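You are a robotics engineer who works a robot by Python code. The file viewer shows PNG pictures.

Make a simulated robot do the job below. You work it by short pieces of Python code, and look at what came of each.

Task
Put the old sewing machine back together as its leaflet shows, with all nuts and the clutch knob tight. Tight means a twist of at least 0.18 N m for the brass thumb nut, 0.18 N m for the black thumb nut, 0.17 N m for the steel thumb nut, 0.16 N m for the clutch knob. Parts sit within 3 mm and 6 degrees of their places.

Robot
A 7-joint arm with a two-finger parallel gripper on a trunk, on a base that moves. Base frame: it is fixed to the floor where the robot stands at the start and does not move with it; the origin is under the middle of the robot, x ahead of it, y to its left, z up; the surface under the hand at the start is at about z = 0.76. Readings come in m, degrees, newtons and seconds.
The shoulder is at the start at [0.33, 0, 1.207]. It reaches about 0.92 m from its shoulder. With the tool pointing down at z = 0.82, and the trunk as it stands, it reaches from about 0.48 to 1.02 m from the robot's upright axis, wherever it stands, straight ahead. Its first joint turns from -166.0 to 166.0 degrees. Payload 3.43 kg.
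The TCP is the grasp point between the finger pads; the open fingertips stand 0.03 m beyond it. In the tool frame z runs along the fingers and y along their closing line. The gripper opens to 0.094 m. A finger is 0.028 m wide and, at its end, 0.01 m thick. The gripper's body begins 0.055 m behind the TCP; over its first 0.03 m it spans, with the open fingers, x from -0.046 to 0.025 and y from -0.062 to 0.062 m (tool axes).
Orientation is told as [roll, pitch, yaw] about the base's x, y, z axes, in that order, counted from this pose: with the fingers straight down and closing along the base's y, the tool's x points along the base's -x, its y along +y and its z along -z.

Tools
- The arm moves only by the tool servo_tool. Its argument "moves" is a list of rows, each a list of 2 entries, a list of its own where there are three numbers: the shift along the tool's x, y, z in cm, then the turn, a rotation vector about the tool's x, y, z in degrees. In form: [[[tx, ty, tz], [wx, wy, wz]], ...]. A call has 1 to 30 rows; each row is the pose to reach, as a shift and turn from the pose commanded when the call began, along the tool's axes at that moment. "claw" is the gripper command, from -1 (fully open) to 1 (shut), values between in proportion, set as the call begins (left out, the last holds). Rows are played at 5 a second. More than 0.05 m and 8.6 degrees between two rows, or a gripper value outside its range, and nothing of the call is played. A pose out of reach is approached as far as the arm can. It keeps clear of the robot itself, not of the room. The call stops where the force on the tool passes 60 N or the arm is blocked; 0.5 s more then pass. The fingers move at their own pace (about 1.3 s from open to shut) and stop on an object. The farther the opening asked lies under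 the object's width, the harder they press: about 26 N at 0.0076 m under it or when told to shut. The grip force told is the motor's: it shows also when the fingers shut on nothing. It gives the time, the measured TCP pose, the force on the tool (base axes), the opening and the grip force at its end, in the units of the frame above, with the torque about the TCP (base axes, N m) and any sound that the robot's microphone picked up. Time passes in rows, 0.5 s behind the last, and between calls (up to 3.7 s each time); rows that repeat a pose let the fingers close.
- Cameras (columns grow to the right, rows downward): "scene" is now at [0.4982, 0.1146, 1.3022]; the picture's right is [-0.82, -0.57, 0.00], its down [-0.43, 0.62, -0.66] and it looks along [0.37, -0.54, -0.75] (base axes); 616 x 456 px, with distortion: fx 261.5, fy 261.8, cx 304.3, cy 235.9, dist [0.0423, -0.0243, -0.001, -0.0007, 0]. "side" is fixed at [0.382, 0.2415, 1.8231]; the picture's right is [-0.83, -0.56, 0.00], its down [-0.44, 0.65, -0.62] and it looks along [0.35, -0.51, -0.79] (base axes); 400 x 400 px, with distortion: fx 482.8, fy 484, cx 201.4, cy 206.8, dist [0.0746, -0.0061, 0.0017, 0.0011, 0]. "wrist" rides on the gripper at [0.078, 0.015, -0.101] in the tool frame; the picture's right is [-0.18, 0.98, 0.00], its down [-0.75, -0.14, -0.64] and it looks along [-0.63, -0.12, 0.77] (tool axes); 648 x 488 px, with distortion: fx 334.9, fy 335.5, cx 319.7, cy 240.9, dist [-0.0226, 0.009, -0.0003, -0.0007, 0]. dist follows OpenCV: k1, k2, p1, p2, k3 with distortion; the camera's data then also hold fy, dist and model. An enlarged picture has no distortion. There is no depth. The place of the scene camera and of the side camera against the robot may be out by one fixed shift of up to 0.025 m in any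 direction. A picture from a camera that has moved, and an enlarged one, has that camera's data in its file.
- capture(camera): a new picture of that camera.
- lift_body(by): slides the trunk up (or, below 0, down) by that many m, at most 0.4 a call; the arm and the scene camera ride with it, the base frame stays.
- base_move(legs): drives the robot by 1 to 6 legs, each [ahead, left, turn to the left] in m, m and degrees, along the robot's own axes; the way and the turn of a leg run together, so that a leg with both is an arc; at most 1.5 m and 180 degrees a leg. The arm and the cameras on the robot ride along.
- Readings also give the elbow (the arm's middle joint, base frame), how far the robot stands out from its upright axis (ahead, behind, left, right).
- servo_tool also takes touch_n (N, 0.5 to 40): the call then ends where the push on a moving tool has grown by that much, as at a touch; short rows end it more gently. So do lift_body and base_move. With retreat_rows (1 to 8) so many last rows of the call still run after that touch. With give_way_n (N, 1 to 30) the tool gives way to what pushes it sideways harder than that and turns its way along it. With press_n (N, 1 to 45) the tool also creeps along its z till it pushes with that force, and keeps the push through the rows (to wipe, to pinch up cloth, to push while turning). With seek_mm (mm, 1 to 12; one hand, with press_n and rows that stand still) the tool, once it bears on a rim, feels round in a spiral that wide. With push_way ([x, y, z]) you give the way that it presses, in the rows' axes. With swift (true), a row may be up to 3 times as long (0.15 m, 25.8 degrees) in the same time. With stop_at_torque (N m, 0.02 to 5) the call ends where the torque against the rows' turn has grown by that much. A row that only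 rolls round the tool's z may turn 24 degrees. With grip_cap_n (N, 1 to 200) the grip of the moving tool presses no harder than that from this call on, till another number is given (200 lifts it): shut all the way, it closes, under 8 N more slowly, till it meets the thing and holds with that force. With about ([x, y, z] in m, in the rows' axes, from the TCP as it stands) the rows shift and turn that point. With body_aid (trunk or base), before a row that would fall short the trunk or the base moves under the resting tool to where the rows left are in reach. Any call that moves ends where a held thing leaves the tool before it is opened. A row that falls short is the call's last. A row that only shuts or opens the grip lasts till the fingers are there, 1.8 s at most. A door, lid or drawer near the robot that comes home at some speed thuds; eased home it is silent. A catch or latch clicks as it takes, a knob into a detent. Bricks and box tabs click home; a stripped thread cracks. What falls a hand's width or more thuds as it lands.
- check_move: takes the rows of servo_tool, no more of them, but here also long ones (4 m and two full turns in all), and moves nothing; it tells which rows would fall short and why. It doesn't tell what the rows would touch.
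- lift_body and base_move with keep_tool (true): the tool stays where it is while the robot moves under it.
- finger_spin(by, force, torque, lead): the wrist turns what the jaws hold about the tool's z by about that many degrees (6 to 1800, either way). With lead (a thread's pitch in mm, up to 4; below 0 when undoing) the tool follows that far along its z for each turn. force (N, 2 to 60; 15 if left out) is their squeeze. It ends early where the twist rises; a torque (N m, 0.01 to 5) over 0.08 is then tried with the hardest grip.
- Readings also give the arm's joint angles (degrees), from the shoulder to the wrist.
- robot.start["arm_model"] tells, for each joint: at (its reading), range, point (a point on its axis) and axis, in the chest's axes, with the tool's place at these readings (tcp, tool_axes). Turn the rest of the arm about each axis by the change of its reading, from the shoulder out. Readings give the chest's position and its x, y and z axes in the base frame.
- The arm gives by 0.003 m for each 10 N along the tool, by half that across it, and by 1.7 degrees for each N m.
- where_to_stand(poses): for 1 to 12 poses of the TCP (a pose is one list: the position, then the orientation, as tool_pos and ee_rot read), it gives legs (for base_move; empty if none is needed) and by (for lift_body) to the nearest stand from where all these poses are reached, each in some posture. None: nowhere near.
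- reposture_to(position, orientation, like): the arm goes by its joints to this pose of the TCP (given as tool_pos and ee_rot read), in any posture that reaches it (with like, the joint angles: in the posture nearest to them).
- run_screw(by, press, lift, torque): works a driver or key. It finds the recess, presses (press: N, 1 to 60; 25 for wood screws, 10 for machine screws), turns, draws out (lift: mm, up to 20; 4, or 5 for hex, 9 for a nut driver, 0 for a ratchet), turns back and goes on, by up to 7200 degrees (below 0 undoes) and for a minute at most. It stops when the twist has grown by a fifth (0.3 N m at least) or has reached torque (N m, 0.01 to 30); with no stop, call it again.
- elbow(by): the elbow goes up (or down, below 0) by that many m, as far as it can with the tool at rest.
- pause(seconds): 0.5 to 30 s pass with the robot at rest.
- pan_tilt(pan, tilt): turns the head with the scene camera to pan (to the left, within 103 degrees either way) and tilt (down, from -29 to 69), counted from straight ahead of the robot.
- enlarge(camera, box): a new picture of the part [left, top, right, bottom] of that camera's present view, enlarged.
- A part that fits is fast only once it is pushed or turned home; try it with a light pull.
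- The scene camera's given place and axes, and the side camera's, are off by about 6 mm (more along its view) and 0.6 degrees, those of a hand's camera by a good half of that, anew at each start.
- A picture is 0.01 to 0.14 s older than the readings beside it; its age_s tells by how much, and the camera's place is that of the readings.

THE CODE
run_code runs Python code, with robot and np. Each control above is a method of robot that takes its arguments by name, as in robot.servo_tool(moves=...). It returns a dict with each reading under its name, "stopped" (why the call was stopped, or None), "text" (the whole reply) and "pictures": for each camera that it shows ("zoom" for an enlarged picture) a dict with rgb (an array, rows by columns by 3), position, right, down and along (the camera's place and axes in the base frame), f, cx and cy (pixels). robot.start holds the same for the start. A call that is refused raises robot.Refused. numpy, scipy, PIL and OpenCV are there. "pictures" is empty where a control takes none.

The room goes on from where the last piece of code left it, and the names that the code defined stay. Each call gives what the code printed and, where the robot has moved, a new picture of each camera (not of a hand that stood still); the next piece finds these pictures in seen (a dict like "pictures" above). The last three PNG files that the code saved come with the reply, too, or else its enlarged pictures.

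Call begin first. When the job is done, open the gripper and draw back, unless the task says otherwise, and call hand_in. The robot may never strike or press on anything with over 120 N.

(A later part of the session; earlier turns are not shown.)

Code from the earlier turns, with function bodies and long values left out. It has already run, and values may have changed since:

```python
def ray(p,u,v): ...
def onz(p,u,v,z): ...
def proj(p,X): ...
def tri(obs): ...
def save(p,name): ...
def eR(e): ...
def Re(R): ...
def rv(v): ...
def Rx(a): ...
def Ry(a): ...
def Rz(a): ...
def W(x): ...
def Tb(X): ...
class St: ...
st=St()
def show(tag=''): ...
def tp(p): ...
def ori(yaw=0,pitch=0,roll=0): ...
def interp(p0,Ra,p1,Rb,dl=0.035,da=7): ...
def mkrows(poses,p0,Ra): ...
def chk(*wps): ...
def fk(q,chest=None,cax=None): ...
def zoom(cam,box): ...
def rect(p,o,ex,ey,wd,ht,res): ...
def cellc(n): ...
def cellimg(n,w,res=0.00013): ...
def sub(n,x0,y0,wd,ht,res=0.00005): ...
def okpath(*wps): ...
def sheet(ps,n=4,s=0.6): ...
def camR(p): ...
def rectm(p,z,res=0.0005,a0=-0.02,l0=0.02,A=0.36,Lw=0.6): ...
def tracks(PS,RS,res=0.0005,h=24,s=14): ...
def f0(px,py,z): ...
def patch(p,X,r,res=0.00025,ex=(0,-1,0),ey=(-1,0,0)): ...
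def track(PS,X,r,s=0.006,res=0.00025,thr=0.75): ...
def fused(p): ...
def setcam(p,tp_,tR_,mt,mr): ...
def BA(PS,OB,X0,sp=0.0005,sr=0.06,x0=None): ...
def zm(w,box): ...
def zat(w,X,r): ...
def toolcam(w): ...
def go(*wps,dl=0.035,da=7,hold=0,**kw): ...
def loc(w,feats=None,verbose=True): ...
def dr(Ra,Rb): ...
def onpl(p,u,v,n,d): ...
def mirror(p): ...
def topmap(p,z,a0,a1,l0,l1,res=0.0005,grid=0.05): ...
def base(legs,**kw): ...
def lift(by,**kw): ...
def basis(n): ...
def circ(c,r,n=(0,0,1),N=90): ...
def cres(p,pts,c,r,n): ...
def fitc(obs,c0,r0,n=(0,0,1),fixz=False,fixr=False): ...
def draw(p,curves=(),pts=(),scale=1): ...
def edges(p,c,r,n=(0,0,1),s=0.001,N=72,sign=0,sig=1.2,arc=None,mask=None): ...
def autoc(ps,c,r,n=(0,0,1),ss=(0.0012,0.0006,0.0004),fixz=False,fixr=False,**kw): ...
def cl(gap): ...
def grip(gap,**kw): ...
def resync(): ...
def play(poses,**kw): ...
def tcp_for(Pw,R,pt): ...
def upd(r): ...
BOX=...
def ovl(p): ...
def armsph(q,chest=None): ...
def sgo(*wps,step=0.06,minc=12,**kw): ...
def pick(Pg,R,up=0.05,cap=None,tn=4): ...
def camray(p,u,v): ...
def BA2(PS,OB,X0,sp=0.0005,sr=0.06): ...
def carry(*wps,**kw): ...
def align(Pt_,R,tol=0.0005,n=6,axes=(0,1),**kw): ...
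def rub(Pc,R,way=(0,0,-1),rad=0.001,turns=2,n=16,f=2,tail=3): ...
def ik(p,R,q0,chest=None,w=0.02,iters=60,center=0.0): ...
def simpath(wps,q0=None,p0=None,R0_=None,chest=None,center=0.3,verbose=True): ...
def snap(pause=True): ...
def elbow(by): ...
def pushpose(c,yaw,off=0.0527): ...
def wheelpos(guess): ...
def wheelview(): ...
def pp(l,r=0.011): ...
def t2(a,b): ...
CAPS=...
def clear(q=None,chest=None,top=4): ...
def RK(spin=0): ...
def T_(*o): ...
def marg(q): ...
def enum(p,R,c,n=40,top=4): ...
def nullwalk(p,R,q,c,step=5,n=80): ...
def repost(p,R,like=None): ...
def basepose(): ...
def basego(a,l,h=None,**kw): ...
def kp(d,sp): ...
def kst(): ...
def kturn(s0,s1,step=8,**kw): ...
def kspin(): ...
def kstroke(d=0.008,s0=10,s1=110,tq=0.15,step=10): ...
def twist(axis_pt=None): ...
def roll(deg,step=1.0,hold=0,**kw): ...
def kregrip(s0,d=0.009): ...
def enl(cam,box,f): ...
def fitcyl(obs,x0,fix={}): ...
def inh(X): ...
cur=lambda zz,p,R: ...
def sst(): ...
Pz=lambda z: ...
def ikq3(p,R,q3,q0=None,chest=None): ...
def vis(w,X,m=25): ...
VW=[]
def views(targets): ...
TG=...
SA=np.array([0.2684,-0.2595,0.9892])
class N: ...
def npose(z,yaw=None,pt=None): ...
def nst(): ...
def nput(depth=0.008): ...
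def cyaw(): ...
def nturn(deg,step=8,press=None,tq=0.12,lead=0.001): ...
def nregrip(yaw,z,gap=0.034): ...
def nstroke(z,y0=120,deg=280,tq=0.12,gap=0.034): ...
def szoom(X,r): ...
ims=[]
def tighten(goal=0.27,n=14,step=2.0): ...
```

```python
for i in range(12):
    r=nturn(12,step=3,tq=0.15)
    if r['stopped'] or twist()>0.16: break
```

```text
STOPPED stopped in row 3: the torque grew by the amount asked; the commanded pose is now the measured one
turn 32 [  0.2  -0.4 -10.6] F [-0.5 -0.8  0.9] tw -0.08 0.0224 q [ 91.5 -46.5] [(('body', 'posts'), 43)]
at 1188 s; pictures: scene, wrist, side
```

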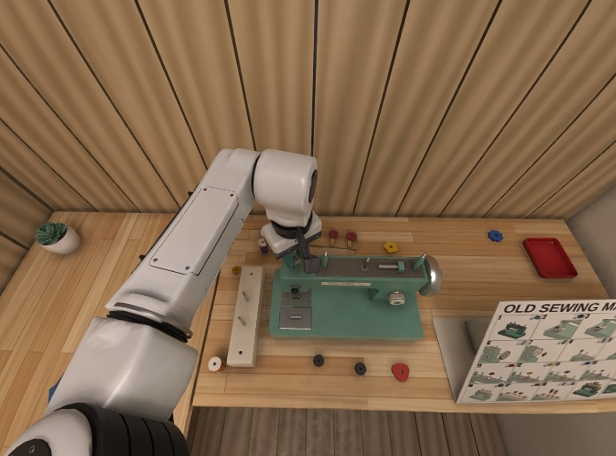

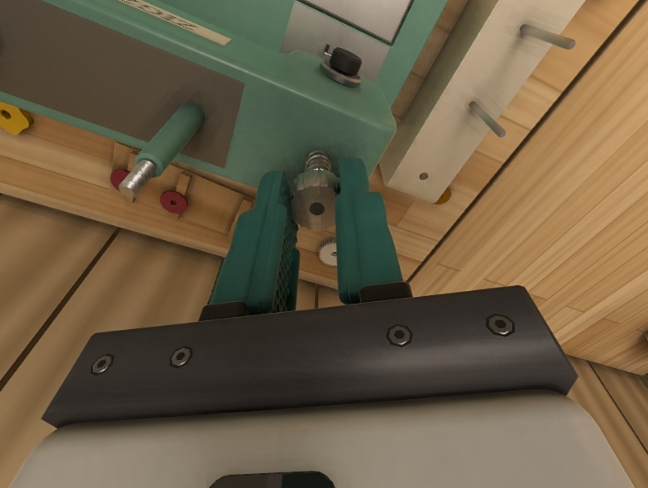

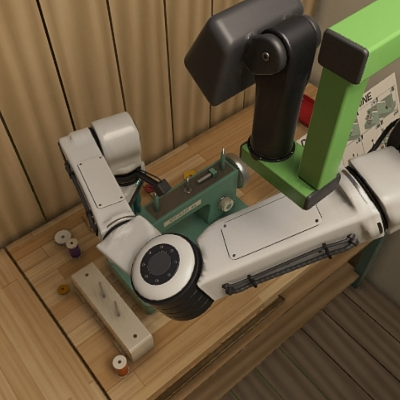

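```python
L=tighten(step=3,n=14)
```

```text
29.3 0.11 0.0224 [-0.5 -1.3 -0.4]
26.3 0.18 0.0224 [-0.6 -1.7 -0.1]
23.3 0.1 0.0224 [ 3.  -0.5  0.6]
20.3 0.05 0.0224 [-0.9  1.3 -0.4]
17.3 0.16 0.0224 [-0.9  3.   0.4]
14.3 0.06 0.0224 [-0.1  2.3  2.1]
11.3 0.12 0.0224 [ 2.3  1.4 -0.9]
8.3 0.16 0.0224 [-1.4  3.9  0.9]
5.3 0.14 0.0224 [2.5 1.6 0. ]
2.3 0.16 0.0224 [ 2.9  1.3 -0.1]
-0.7 0.2 0.0224 [-1.3  2.1  1.5]
-3.7 0.14 0.0224 [-0.7 -0.6  0.9]
-6.7 0.18 0.0224 [-0.7 -0.4  1.2]
-9.7 0.12 0.0224 [-3.9 -0.3  0.4]
at 1204 s; pictures: scene, wrist, side
```

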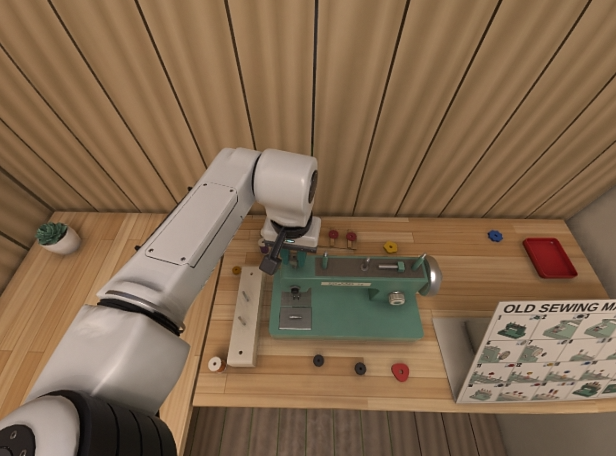

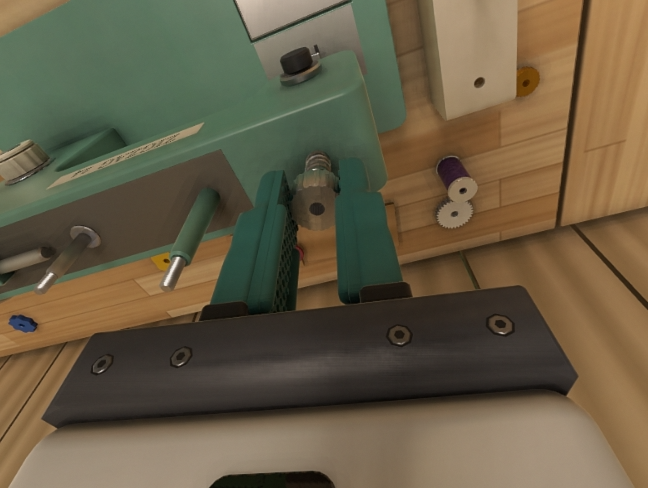

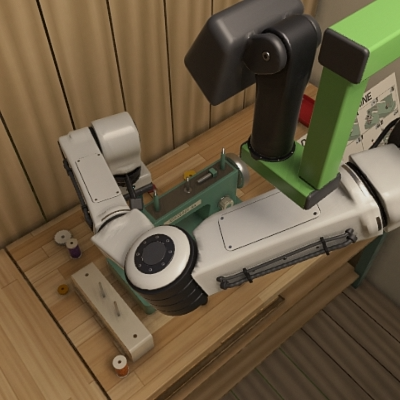

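```python
L=tighten(step=4.5,n=16,goal=0.26)
```

```text
-14.2 0.22 0.0224 [-1.6 -0.7 -0.5]
-18.7 0.19 0.0224 [3.  2.  0.1]
-23.2 0.16 0.0224 [3.3 3.4 0.1]
-27.7 0.14 0.0224 [0.1 3.6 0. ]
-32.2 0.21 0.0224 [1.  3.5 0.3]
-36.7 0.22 0.0224 [-0.3  2.8  1.1]
-41.2 0.22 0.0224 [-0.6  3.7  0.5]
-45.7 0.17 0.0227 [-3.2  2.1  0. ]
-50.2 0.16 0.0227 [-1.2  0.9  0. ]
-54.7 0.19 0.0227 [-1.5 -0.8 -0.2]
-59.2 0.24 0.0227 [ 2.3 -1.   0.8]
-63.7 0.26 0.0227 [ 2.6 -0.4  0. ]
-68.2 0.3 0.0227 [ 2.3 -0.7  0.1]
at 1218 s; pictures: scene, wrist, side
```

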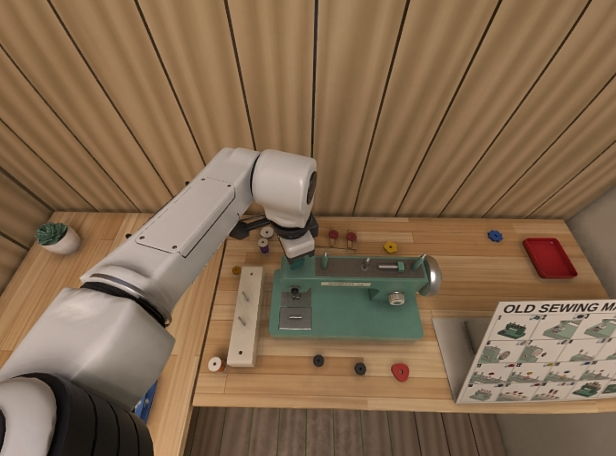

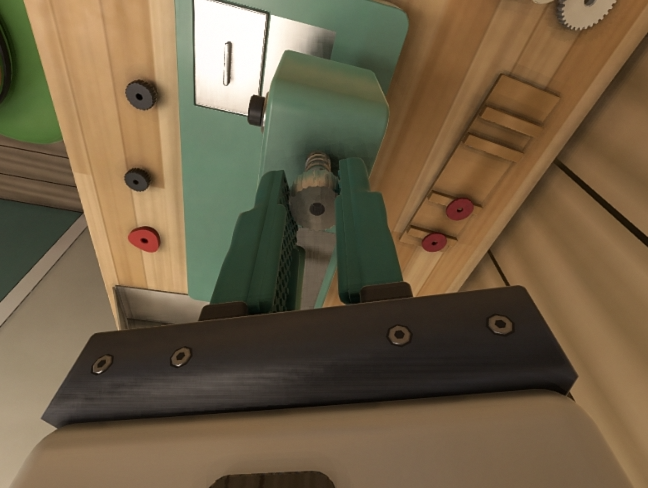

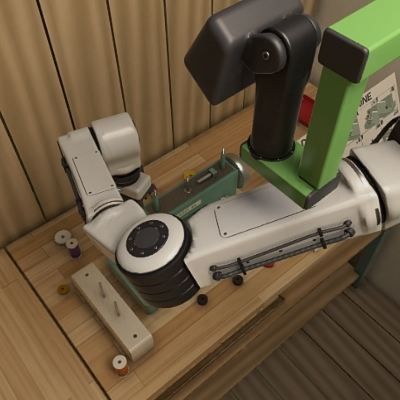

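```python
grip(0.036);st.filt=True;st.k=1
go((st.cp+[0,0,0.02],None),dl=0.01);go((st.cp+[0,0,0.06],None));resync()
d=views(TG)
X,e=tri([(VW[1]['cam'],245.3,264),(VW[3]['cam'],391,293)]);print('cam shaft',X,e);CS=X
print('post',onz(VW[3]['pl'],355,339,1.020))
save(np.hstack([d[k]['rgb'] for k in ('stud','cam') if k in d]),'a.png')
for lean in (0,10,18):
  ch=np.array([-0.06,-0.44,1.40]);R=ori(0,lean)
  for q3 in (105,120,135,145):
    q,c=ikq3(tcp_for([0.474,-0.158,0.765],R,[0,0,0.028]),R,q3,[-64,63,111,50,-74,-50,0],ch)
    print(lean,q.round(0),round(c,3),fk(q,ch)[2][3].round(3),clear(q,ch,top=4))
```

```text
['w', 'nut', 'stud', 'pl']
cam shaft [ 0.2669 -0.4143  0.9969] [0.1, 0.1]
post [ 0.2676 -0.324   1.02  ]
0 [ -35.   56.  105.    1. -104.  -56.   33.] 2.609 [ 0.209 -0.296  1.187] [(('wrist', 'wall'), 43), (('body', 'wall'), 48), (('flange', 'wall'), 53), (('fore0', 'posts'), 60)]
0 [ -35.   57.  120.    2. -119.  -56.   33.] 2.584 [ 0.203 -0.293  1.181] [(('wrist', 'wall'), 43), (('body', 'wall'), 48), (('flange', 'wall'), 53), (('fore0', 'posts'), 62)]
0 [ -35.   58.  135.    4. -133.  -55.   32.] 2.519 [ 0.198 -0.287  1.179] [(('wrist', 'wall'), 43), (('body', 'wall'), 48), (('flange', 'wall'), 53), (('fore0', 'posts'), 65)]
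0 [ -36.   58.  145.    5. -143.  -54.   32.] 2.438 [ 0.195 -0.282  1.179] [(('wrist', 'wall'), 43), (('body', 'wall'), 48), (('flange', 'wall'), 53), (('fore0', 'posts'), 68)]
10 [ -44.   56.  105.   14. -102.  -44.   31.] 0.0 [ 0.181 -0.257  1.183] [(('body', 'wall'), 50), (('cam', 'cover'), 50), (('flange', 'wall'), 63), (('fore0', 'posts'), 63)]
10 [ -44.   58.  120.   15. -117.  -42.   32.] 0.0 [ 0.181 -0.254  1.185] [(('body', 'wall'), 50), (('cam', 'cover'), 50), (('flange', 'wall'), 63), (('wrist', 'wall'), 67)]
10 [ -43.   60.  135.   17. -132.  -40.   32.] 0.0 [ 0.181 -0.249  1.19 ] [(('body', 'wall'), 50), (('cam', 'cover'), 50), (('flange', 'wall'), 63), (('wrist', 'wall'), 67)]
10 [ -42.   61.  145.   19. -143.  -38.   33.] 0.0 [ 0.183 -0.245  1.196] [(('body', 'wall'), 50), (('cam', 'cover'), 50), (('flange', 'wall'), 63), (('wrist', 'wall'), 67)]
18 [-55.  55. 105.  30. -92. -36.  25.] 0.0 [ 0.141 -0.217  1.18 ] [(('cam', 'cover'), 29), (('cam', 'bed'), 55), (('cam', 'arm'), 63), (('body', 'wall'), 65)]
18 [ -53.   59.  120.   30. -109.  -32.   26.] 0.0 [ 0.149 -0.212  1.192] [(('cam', 'cover'), 29), (('cam', 'bed'), 55), (('cam', 'arm'), 63), (('body', 'wall'), 65)]
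18 [ -51.   62.  135.   32. -127.  -27.   29.] 0.0 [ 0.158 -0.209  1.205] [(('cam', 'cover'), 29), (('cam', 'bed'), 55), (('cam', 'arm'), 63), (('body', 'wall'), 65)]
18 [ -49.   65.  145.   34. -141.  -23.   32.] 0.0 [ 0.165 -0.208  1.215] [(('cam', 'cover'), 29), (('cam', 'bed'), 55), (('cam', 'arm'), 63), (('body', 'wall'), 65)]
at 1222 s; pictures: scene, wrist, side, a.png
```

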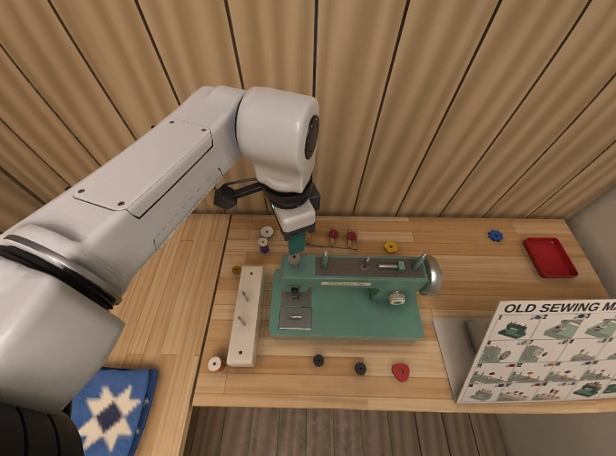

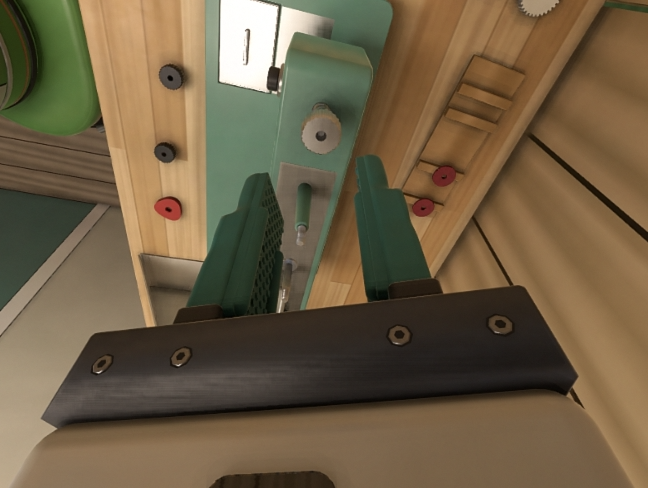

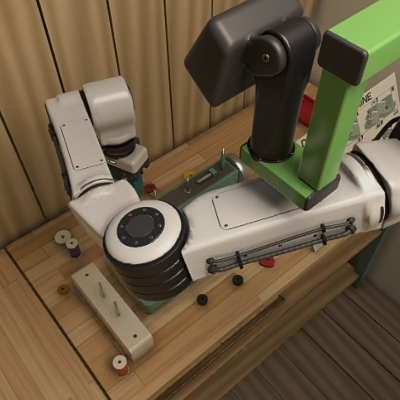

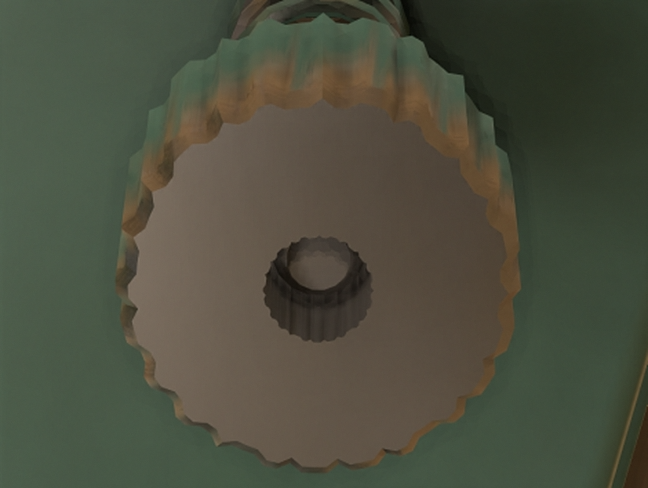

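```python
for ch in ([-0.05,-0.42,1.35],[-0.05,-0.42,1.31]):
 ch=np.array(ch)
 for lean in (10,15):
  R=ori(0,lean)
  for q3 in (105,125,145):
    q,c=ikq3(tcp_for([0.474,-0.158,0.765],R,[0,0,0.028]),R,q3,[-64,63,111,50,-74,-50,0],ch)
    print(ch[2],lean,q.round(0),round(c,3),fk(q,ch)[2][3].round(3),clear(q,ch,top=4))
```

```text
1.35 10 [-58.  61. 105.  44. -81. -50.   8.] 0.0 [ 0.151 -0.167  1.164] [(('body', 'wall'), 50), (('cam', 'cover'), 50), (('flange', 'wall'), 63), (('cam', 'arm'), 72)]
1.35 10 [ -54.   69.  125.   44. -102.  -41.    9.] 0.0 [ 0.172 -0.164  1.196] [(('body', 'wall'), 50), (('cam', 'cover'), 50), (('flange', 'wall'), 63), (('cam', 'arm'), 72)]
1.35 10 [ -49.   75.  145.   46. -127.  -32.   13.] 0.0 [ 0.195 -0.169  1.225] [(('body', 'wall'), 50), (('cam', 'cover'), 50), (('flange', 'wall'), 63), (('wrist', 'wall'), 72)]
1.35 15 [-62.  60. 105.  49. -77. -46.   6.] 0.0 [ 0.13  -0.156  1.159] [(('cam', 'cover'), 37), (('body', 'wall'), 59), (('cam', 'bed'), 62), (('cam', 'arm'), 66)]
1.35 15 [-58.  69. 125.  49. -98. -35.   6.] 0.0 [ 0.156 -0.15   1.196] [(('cam', 'cover'), 37), (('body', 'wall'), 59), (('cam', 'bed'), 62), (('cam', 'arm'), 66)]
1.35 15 [ -52.   76.  145.   51. -124.  -25.   12.] 0.0 [ 0.184 -0.157  1.229] [(('cam', 'cover'), 37), (('body', 'wall'), 59), (('cam', 'bed'), 62), (('cam', 'arm'), 66)]
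1.31 10 [-61.  65. 105.  52. -79. -54.   3.] 0.0 [ 0.141 -0.145  1.146] [(('body', 'wall'), 50), (('cam', 'cover'), 50), (('flange', 'wall'), 63), (('cam', 'arm'), 72)]
1.31 10 [-57.  74. 125.  52. -99. -43.   3.] 0.0 [ 0.167 -0.142  1.188] [(('body', 'wall'), 50), (('cam', 'cover'), 50), (('flange', 'wall'), 63), (('cam', 'arm'), 72)]
1.31 10 [ -51.   81.  145.   54. -124.  -32.    8.] 0.0 [ 0.195 -0.153  1.225] [(('body', 'wall'), 50), (('cam', 'cover'), 50), (('flange', 'wall'), 63), (('cam', 'arm'), 72)]
1.31 15 [-65.  64. 105.  57. -75. -49.   1.] 0.0 [ 0.12  -0.135  1.14 ] [(('cam', 'cover'), 37), (('body', 'wall'), 59), (('cam', 'bed'), 62), (('cam', 'arm'), 66)]
1.31 15 [-60.  74. 125.  57. -95. -37.   0.] 0.0 [ 0.151 -0.131  1.188] [(('cam', 'cover'), 37), (('body', 'wall'), 59), (('cam', 'bed'), 62), (('cam', 'arm'), 66)]
1.31 15 [ -53.   82.  145.   59. -121.  -25.    6.] 0.0 [ 0.184 -0.142  1.228] [(('cam', 'cover'), 37), (('body', 'wall'), 59), (('cam', 'bed'), 62), (('cam', 'arm'), 66)]
at 1222 s; pictures: none, as the robot has not moved
```

```python
Rg=ori(0,12)
carry(([0.25,-0.26,1.16],ori(-20,5)),minc=30)
basego(-0.385,-0.425,0);lift(-0.05);show()
GE=np.array([0.474,-0.158,0.766]);GZ=[]
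for P in ([0.42,-0.20,1.06],[0.445,-0.20,0.92],[0.455,-0.125,0.89]):
    if not carry((P,Rg),minc=35): break
    if st.q[2]<112: elbow(0.04)
    w=snap();GZ.append(zat(w,GE,0.03))
show();save(np.hstack([z['rgb'] for z in GZ]),'a.png')
```

```text
[(('body', 'posts'), 191), (('flange', 'posts'), 217), (('cam', 'posts'), 237), (('fore', 'wall'), 247)]
chest [-0.0578 -0.4199  1.4048] [0.1768, -0.2005, -14.7] None
axis (array([-0.3934, -0.4236]), 0.40000000000000036)
chest [-0.0579 -0.4197  1.3581] None
 p [ 0.3801 -0.2211  1.1091] e [  0.3  -5.1 -20.2] F [ 0.4 -0.3 -0.4] M [ 0.01 -0.02  0.  ] gap 0.0364 grip 0.0 q [-75.4, 81.6, 88.4, 97.2, -81.6, -87.6, -1.0] stop: None 
[(('body', 'wall'), 100), (('fore', 'wall'), 109), (('wrist', 'wall'), 109), (('flange', 'wall'), 114)]
elbow [ 0.073  -0.0805  1.2944] [-74.1  80.8  94.2  91.6 -76.8 -74.7 -18.4] None [ 0.3 -1.5  0.4]
[(('cam', 'arm'), 50), (('cam', 'posts'), 60), (('body', 'wall'), 76), (('flange', 'wall'), 91)]
elbow [ 0.1155 -0.1058  1.2473] [-66.   75.8 109.1  75.3 -76.9 -56.8 -14.8] None [ 0.7 -1.6 -0.9]
[(('body', 'wall'), 67), (('flange', 'wall'), 82), (('cam', 'arm'), 95), (('wrist', 'wall'), 96)]
elbow [ 0.135  -0.1118  1.2655] [-62.3  79.3 122.4  59.4 -97.9 -44.8   2.7] None [-0.  -2.7  0.8]
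 p [ 0.4551 -0.1284  0.8915] e [  0.1 -11.8   0. ] F [0.3 0.6 0. ] M [0.   0.   0.05] gap 0.0364 grip 0.2 q [-62.4, 79.2, 122.3, 59.4, -97.9, -44.9, 2.7] stop: None
at 1238 s; pictures: scene, wrist, side, a.png
```

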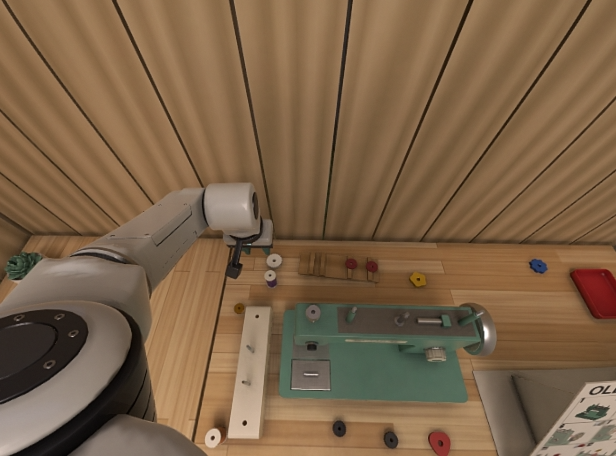

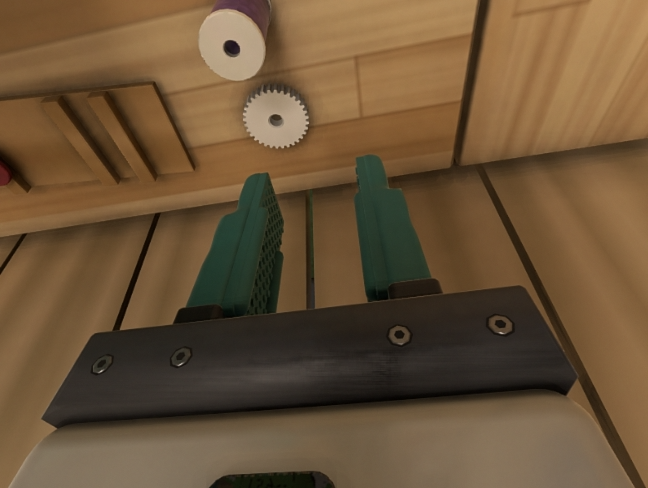

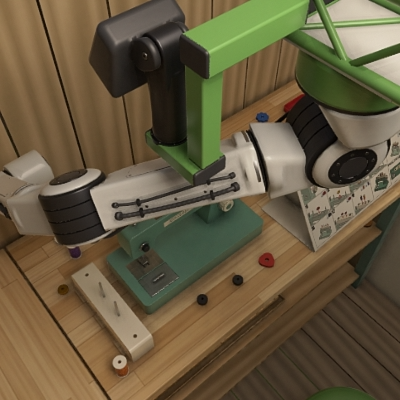

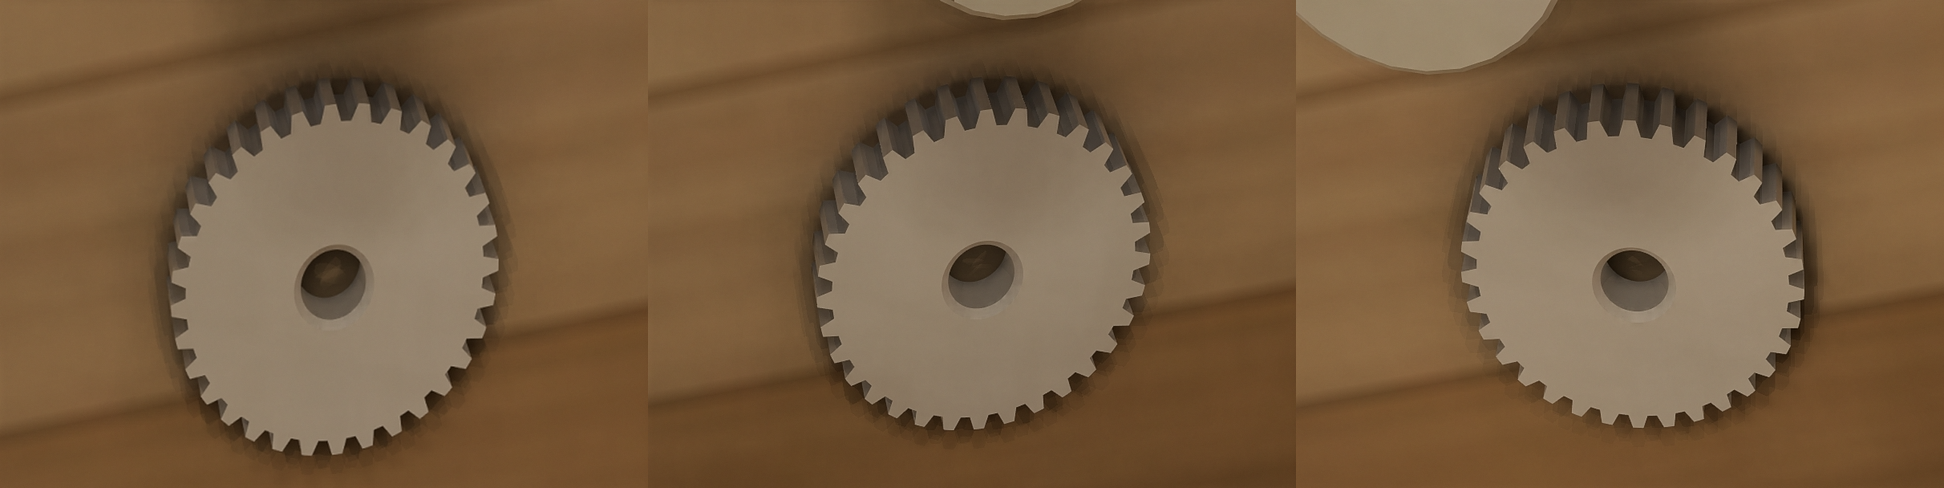

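```python
X,e=tri([(GZ[0],334,286),(GZ[1],334,281),(GZ[2],338,285)]);print(X,e)
ob=[(GZ[2],[(166,262),(508,280),(337,121),(342,427),(210,165),(465,175),(222,380),(465,378)],1),(GZ[2],[(335,83),(300,85),(372,89)],0),
    (GZ[1],[(170,285),(502,240),(337,108),(303,429)],1),(GZ[1],[(330,79),(362,78)],0),(GZ[0],[(171,275),(499,265),(330,103),(308,455)],1)]
xg,e=fitcyl(ob,[X[0],X[1],0.022,0.7603,0.769],fix={3});print(xg,e)
ims=[draw(z,[circ([xg[0],xg[1],xg[4]],xg[2]),circ([xg[0],xg[1],xg[3]],xg[2]),circ([xg[0],xg[1],xg[4]],0.0053)]) for z in GZ]
save(np.hstack(ims),'a.png')
print('spool top',onz(w,232,48,0.814))
```

```text
[ 0.4777 -0.1571  0.7694] [0.3, 0.4, 0.1]
[ 0.4777 -0.1571  0.022   0.7603  0.7692] 0.3344368885409921
spool top [ 0.4124 -0.156   0.814 ]
at 1238 s; pictures: a.png
```

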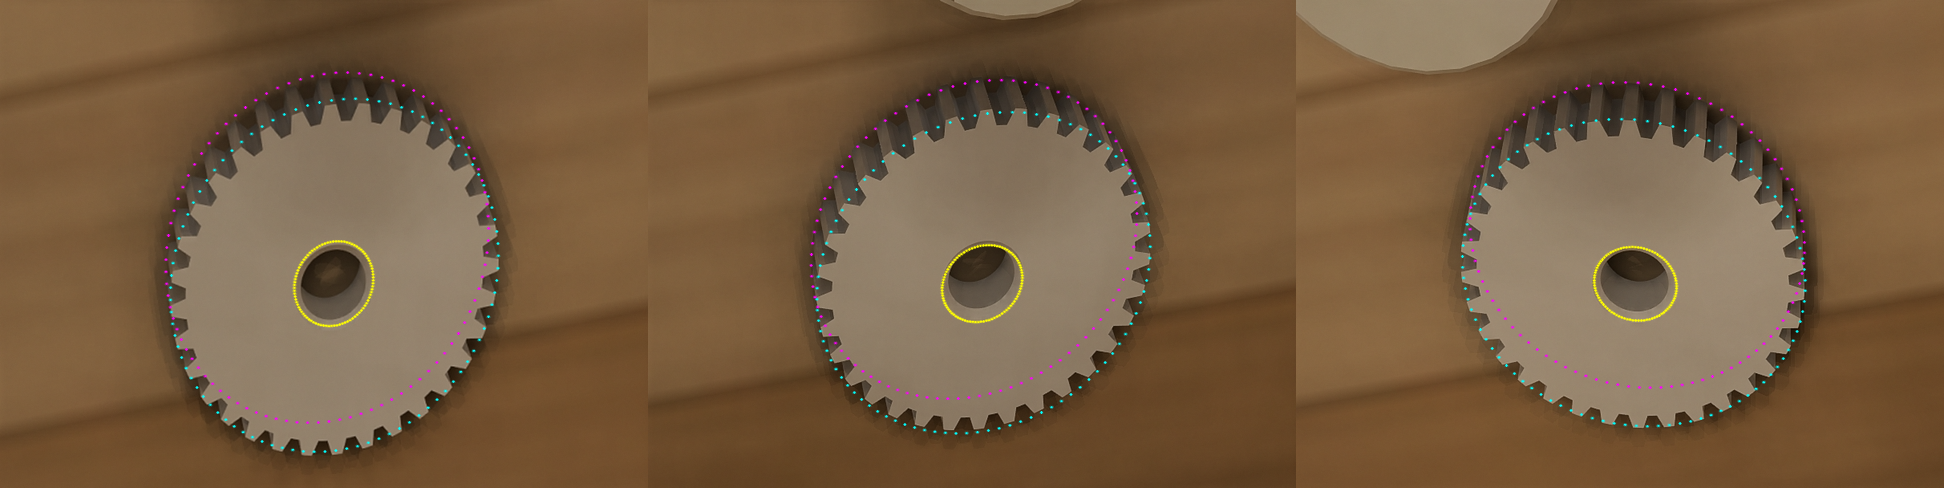

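```python
GE=np.array([xg[0],xg[1],0.7692])
CAPS['purple']=(np.array([0.4124,-0.156,0.76]),np.array([0.4124,-0.156,0.805]),0.016)
def tipz(R): return min((R@[sx*0.014,0,0.03])[2] for sx in(-1,1))
def gpose(C,R,xoff,zfloor=0.7603,cl_=0.0015):
    "TCP for gripping a flat part centred at C, part at tool x=xoff, lowest fingertip corner cl_ over the floor"
    z=zfloor+cl_-tipz(R);t=((C[2]-z)-R[2,0]*xoff)/R[2,2]
    return tcp_for(C,R,[xoff,0.0002,t])
Pg=gpose(GE-[0,0,0.003],Rg,0.007);print(Pg)
grip(0.062)
if sgo((Pg+[0,0,0.03],Rg),minc=12):
    w=snap();z=zat(w,GE,0.03);save(draw(z,[circ(GE,0.022),circ(GE,0.0053)]),'a.png');print(clear())
```

```text
[ 0.479  -0.1573  0.7941]
[(('body', 'wall'), 44), (('flange', 'wall'), 59), (('body', 'purple'), 67), (('wrist', 'wall'), 72)]
[(('body', 'wall'), 45), (('flange', 'wall'), 60), (('body', 'purple'), 66), (('wrist', 'wall'), 73)]
at 1241 s; pictures: scene, wrist, side, a.png
```

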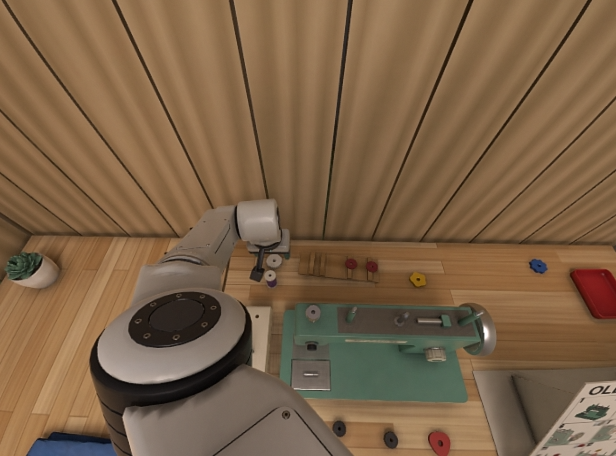

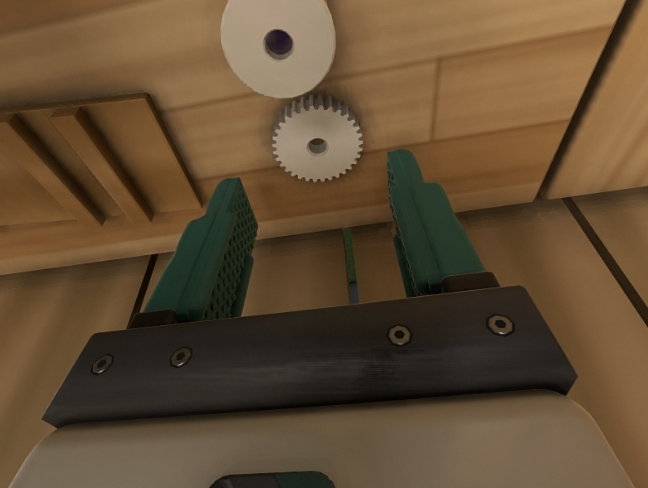

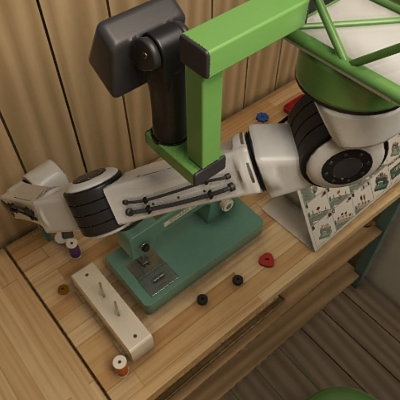

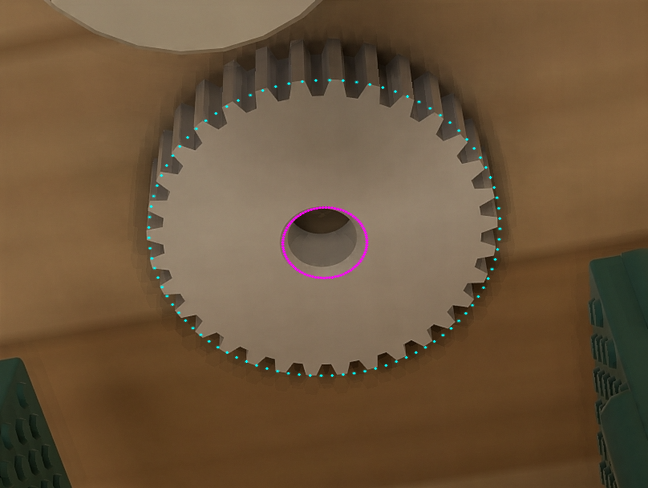

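```python
wprev=GZ[2]
# previous full picture: same camera place as that zoom
import copy
def dirfull(wz,wfull,u,v):
    p=copy.copy(wfull)
    return p
wp_=dict(w);wp_['position']=GZ[2]['position']
X,e=tri([(w,279,43),(wp_,232,48)]);print(X,e)
print([np.linalg.norm(onz(w,*uv,X[2])-X).round(4) for uv in [(221,35),(335,38),(283,97)]])
```

```text
[ 0.4127 -0.1562  0.8129] [0.1, 0.1]
[np.float64(0.0144), np.float64(0.0143), np.float64(0.0144)]
at 1241 s; pictures: none, as the robot has not moved
```

```python
PUR=X.copy()
def take(C,Pg,R,pre,rr=0.03,curves=lambda c:[],up=(0,0,0.06),cap=200,tol=0.0007):
    "lower, centre, grip, lift; returns the part's point in the tool frame"
    st.filt=True
    go((Pg+[0,0,0.008],R),dl=0.008,touch_n=4);align(Pg+[0,0,0.004],R,tol=tol)
    go((Pg,R),dl=0.002,touch_n=3);print('at',((st.fp-Pg)*1e3).round(1),st.F.round(1),clear(top=2))
    grip(pre);grip(None,grip_cap_n=cap);show('grip');gp,gR=st.fp.copy(),st.fR.copy()
    w=snap();z0=zat(w,C,rr)
    go((st.cp+[0,0,0.012],None),dl=0.004);go((st.cp+up,None),dl=0.015);show('up')
    c=gR.T@(C-gp);w1=snap();C1=st.fp+st.fR@c;z1=zat(w1,C1,rr)
    save(np.hstack([draw(z0,curves(C)),draw(z1,curves(C1))]),'a.png');print('in hand',c)
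    return c,gR,toolcam(z1)
cg,gRg,zg=take(GE,Pg,Rg,0.05,curves=lambda c:[circ(c,0.022),circ(c,0.0053)],up=(0,0,0.07))
```

```text
align 5 [-0.2  1.1  0. ]
at [ 0.7 -0.2 -0.8] [ 0.9  1.2 -0.7] [(('body', 'purple'), 41), (('body', 'wall'), 43)]
grip p [ 0.4808 -0.1566  0.7929] e [ -0.1 -12.4   0. ] F [-0.   0.1  0.2] M [ 0.    0.   -0.03] gap 0.0413 grip 26.2 q [-52.2, 65.2, 118.5, 38.0, -99.2, -41.2, 12.4] stop: None 
up p [ 0.4792 -0.1572  0.8756] e [ -0.1 -12.4   0. ] F [-0.4  0.1 -0.5] M [-0.01 -0.02  0.01] gap 0.0413 grip 25.8 q [-57.0, 77.3, 122.4, 55.2, -98.4, -44.0, 1.2] stop: None 
in hand [ 0.0077 -0.0008  0.0226]
at 1252 s; pictures: scene, wrist, side, a.png
```

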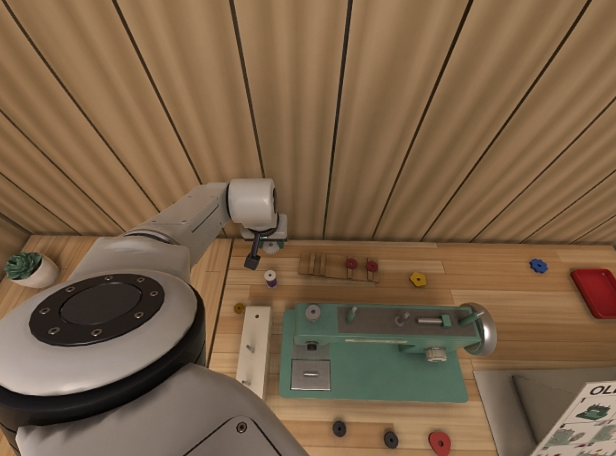

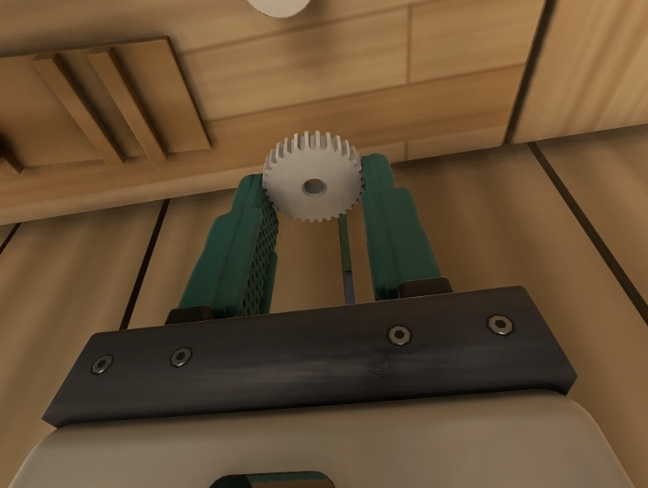

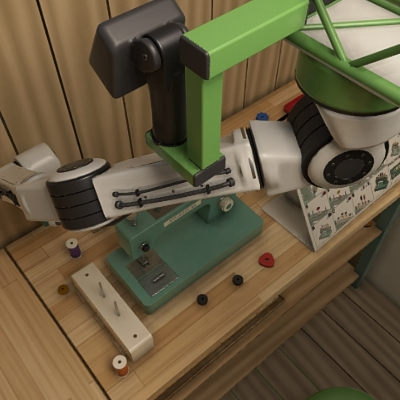

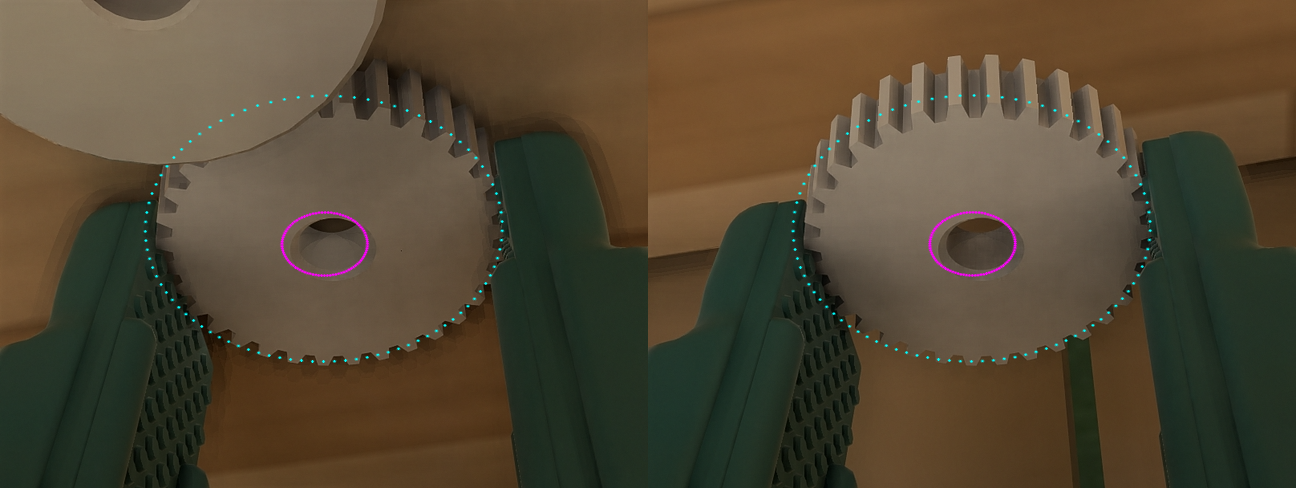

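```python
def inplane(zt,u,v,c,gR):
    n=gR.T@np.array([0,0,1.]);o,d=ray(zt,u,v);return o+d*((c-o)@n)/(d@n)
cg2=inplane(zg,333,249,cg,gRg);print(cg,cg2)
ng=gRg.T@np.array([0,0,1.]);cgb=cg2-0.0089*ng;print(cgb)
Rgp=Rz(-90)@gRg
wp=[([0.44,-0.18,1.09],Rg),([0.33,-0.36,1.10],Rz(-45)@Rg),(tcp_for(CS+[0,0,0.04],Rgp,cgb),Rgp)]
simpath(wp+[(tcp_for([CS[0],CS[1],0.953],Rgp,cgb),Rgp)])
Rgq=Rz(90)@gRg
simpath([wp[0],([0.33,-0.36,1.10],Rz(45)@Rg),(tcp_for(CS+[0,0,0.04],Rgq,cgb),Rgq),(tcp_for([CS[0],CS[1],0.953],Rgq,cgb),Rgq)]);
```

```text
[ 0.0077 -0.0008  0.0226] [0.0067 0.0001 0.0228]
[0.0086 0.0001 0.0315]
[ 0.44 -0.18  1.09] [-72.  88.  97.  86. -85. -71. -14.] err 0.0 [(('body', 'wall'), 82), (('fore', 'wall'), 94), (('wrist', 'wall'), 94)]
[ 0.33 -0.36  1.1 ] [-72.  85.  95. 117. -83. -76.   0.] err 0.0 [(('body', 'posts'), 131), (('cam', 'posts'), 145), (('fore', 'wall'), 154)]
[ 0.267 -0.416  1.07 ] [-69.  82. 101. 123. -85. -76.  36.] err 0.0 [(('body', 'posts'), 99), (('cam', 'posts'), 114), (('flange', 'posts'), 124)]
[ 0.267 -0.416  0.986] [-70.  73. 109. 118. -74. -72.  40.] err 0.0 [(('body', 'posts'), 15), (('cam', 'posts'), 30), (('flange', 'posts'), 40)]
[ 0.44 -0.18  1.09] [-72.  88.  97.  86. -85. -71. -14.] err 0.0 [(('body', 'wall'), 82), (('fore', 'wall'), 94), (('wrist', 'wall'), 94)]
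[ 0.33 -0.36  1.1 ] [ -63.   90.   96.  119.  -75.  -87. -102.] err 0.0 [(('body', 'posts'), 131), (('fore', 'wall'), 145), (('cam', 'posts'), 146)]
[ 0.267 -0.413  1.07 ] [ -54.   86.  101.  124.  -76.  -94. -161.] err 0.0 [(('body', 'posts'), 99), (('cam', 'posts'), 114), (('flange', 'posts'), 124)]
[ 0.267 -0.413  0.986] [ -55.   75.  108.  119.  -63.  -94. -157.] err 0.0 [(('body', 'posts'), 15), (('cam', 'posts'), 30), (('flange', 'posts'), 40)]
at 1252 s; pictures: none, as the robot has not moved
```

```python
BOX.pop('posts')
CAPS['postL']=(np.array([0.2676,-0.324,0.95]),np.array([0.2676,-0.324,1.016]),0.005)
CAPS['postR']=(np.array([0.2663,-0.522,0.95]),np.array([0.2663,-0.522,1.016]),0.005)
CAPS['snut']=(np.array([0.2686,-0.2595,0.95]),np.array([0.2686,-0.2595,0.985]),0.013)
CAPS['shaft']=(np.array([CS[0],CS[1],0.95]),np.array([CS[0],CS[1],0.994]),0.004)
carry(([0.44,-0.18,1.10],Rg),minc=30)
basego(-0.55,-0.49,0)
wp=[([0.28,-0.36,1.10],Rz(-45)@Rg),(tcp_for(CS+[0,0,0.035],Rgp,cgb),Rgp)]
if carry(*wp,minc=30):
    w=snap();z=zat(w,CS-[0,0,0.015],0.035);save(draw(z,[circ(CS,0.002),circ([CS[0],CS[1],0.985],0.004),circ([CS[0],CS[1],0.953],0.008)]),'a.png');show()
```

```text
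[(('body', 'wall'), 85), (('flange', 'wall'), 100), (('wrist', 'wall'), 102), (('fore', 'wall'), 103)]
chest [-0.2197 -0.4921  1.355 ] [0.0091, -0.2268, -14.6] None
axis (array([-0.5485, -0.4927]), 0.5)
[(('cam', 'postL'), 111), (('body', 'postL'), 115), (('body', 'shaft'), 119), (('body', 'postR'), 131)]
 p [ 0.2669 -0.417   1.0636] e [ -0.2 -12.3 -90.1] F [ 0.2  0.1 -0.8] M [ 0.02  0.01 -0.03] gap 0.0413 grip 25.8 q [-60.0, 70.7, 84.1, 88.3, -81.6, -89.8, 63.8] stop: None
at 1265 s; pictures: scene, wrist, side, a.png
```

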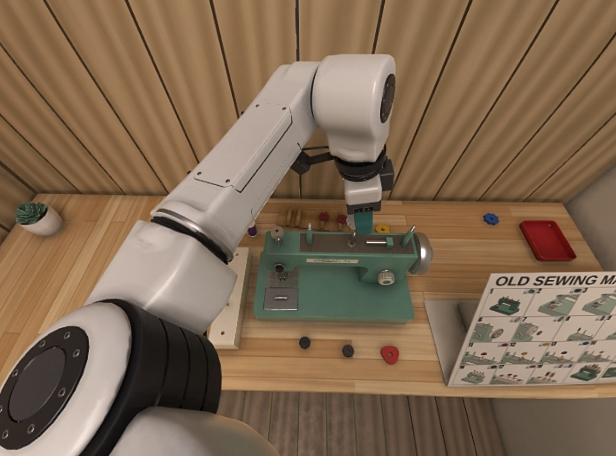

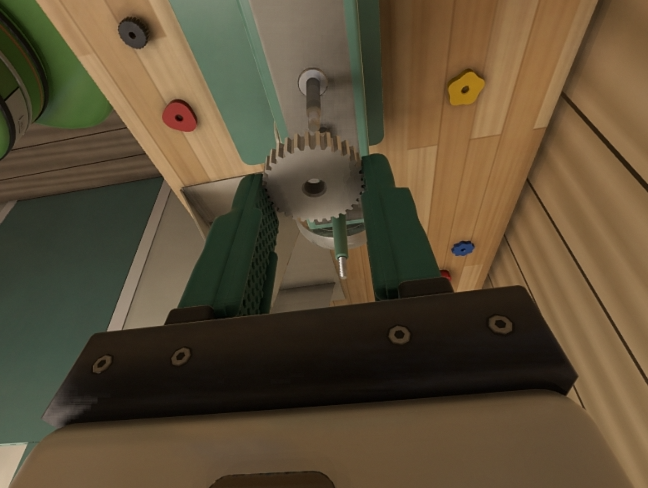

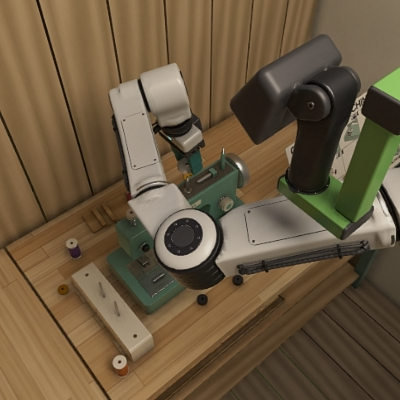

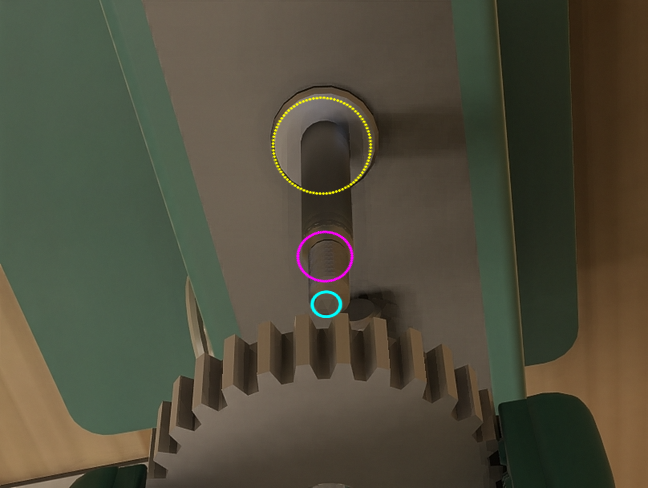

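```python
CS=np.array([0.2672,-0.4143,0.9969])
def slide_on(AX,pt,R,zend,tn=3.5,tries=5,zok=0.003):
    "lower the held part (point pt = middle of its underside) along the upright pin with tip AX"
    off=np.zeros(3)
    P=lambda z:(tcp_for(np.array([AX[0],AX[1],z])+off,R,pt),R)
    S=lambda:((st.fp+st.fR@pt-[AX[0],AX[1],0])*1e3).round(1)
    st.filt=True;go(P(AX[2]+0.007),dl=0.012);align(*P(AX[2]+0.003),tol=0.0006);st.filt=False
    for i in range(tries):
        r=go(P(zend-0.002),dl=0.002,touch_n=tn);print(S(),'F',st.F.round(1),'M',st.M.round(2))
        if S()[2]<(zend+zok)*1e3: break
        f=st.F[:2];off[:2]+=np.clip(f*0.00015,-0.0005,0.0005)*(np.linalg.norm(f)>1.3)
        if st.F[2]>5: break
    return S()
slide_on(CS,cgb,Rgp,0.9535);print(clear())
w=snap();save(zat(w,[CS[0],CS[1],0.965],0.035)['rgb'],'a.png');save(szoom([CS[0],CS[1],0.965],0.04)['rgb'],'b.png')
```

```text
align 5 [-0.2 -0.6 -0.1]
STOPPED stopped in row 15: the force on the tool changed by as much 
[ -0.2   0.5 974.4] F [ 3.3 -0.4 -1.8] M [ 0.   -0.13  0.01]
STOPPED stopped in row 8: the force on the tool changed by as much a
[  0.1  -0.  964.3] F [ 2.9 -0.  -1.1] M [ 0.03 -0.08 -0.02]
STOPPED stopped in row 3: the force on the tool changed by as much a
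[ -0.6   0.2 963.7] F [2.7 2.8 0.5] M [ 0.04 -0.05 -0.02]
STOPPED stopped in row 7: the force on the tool changed by as much a
[  0.2   0.1 952.8] F [ 0.1 -1.   1.8] M [0. 0. 0.]
[(('cam', 'postL'), 34), (('body', 'shaft'), 40), (('body', 'postL'), 55), (('flange', 'postL'), 61)]
at 1278 s; pictures: scene, wrist, side, a.png, b.png
```

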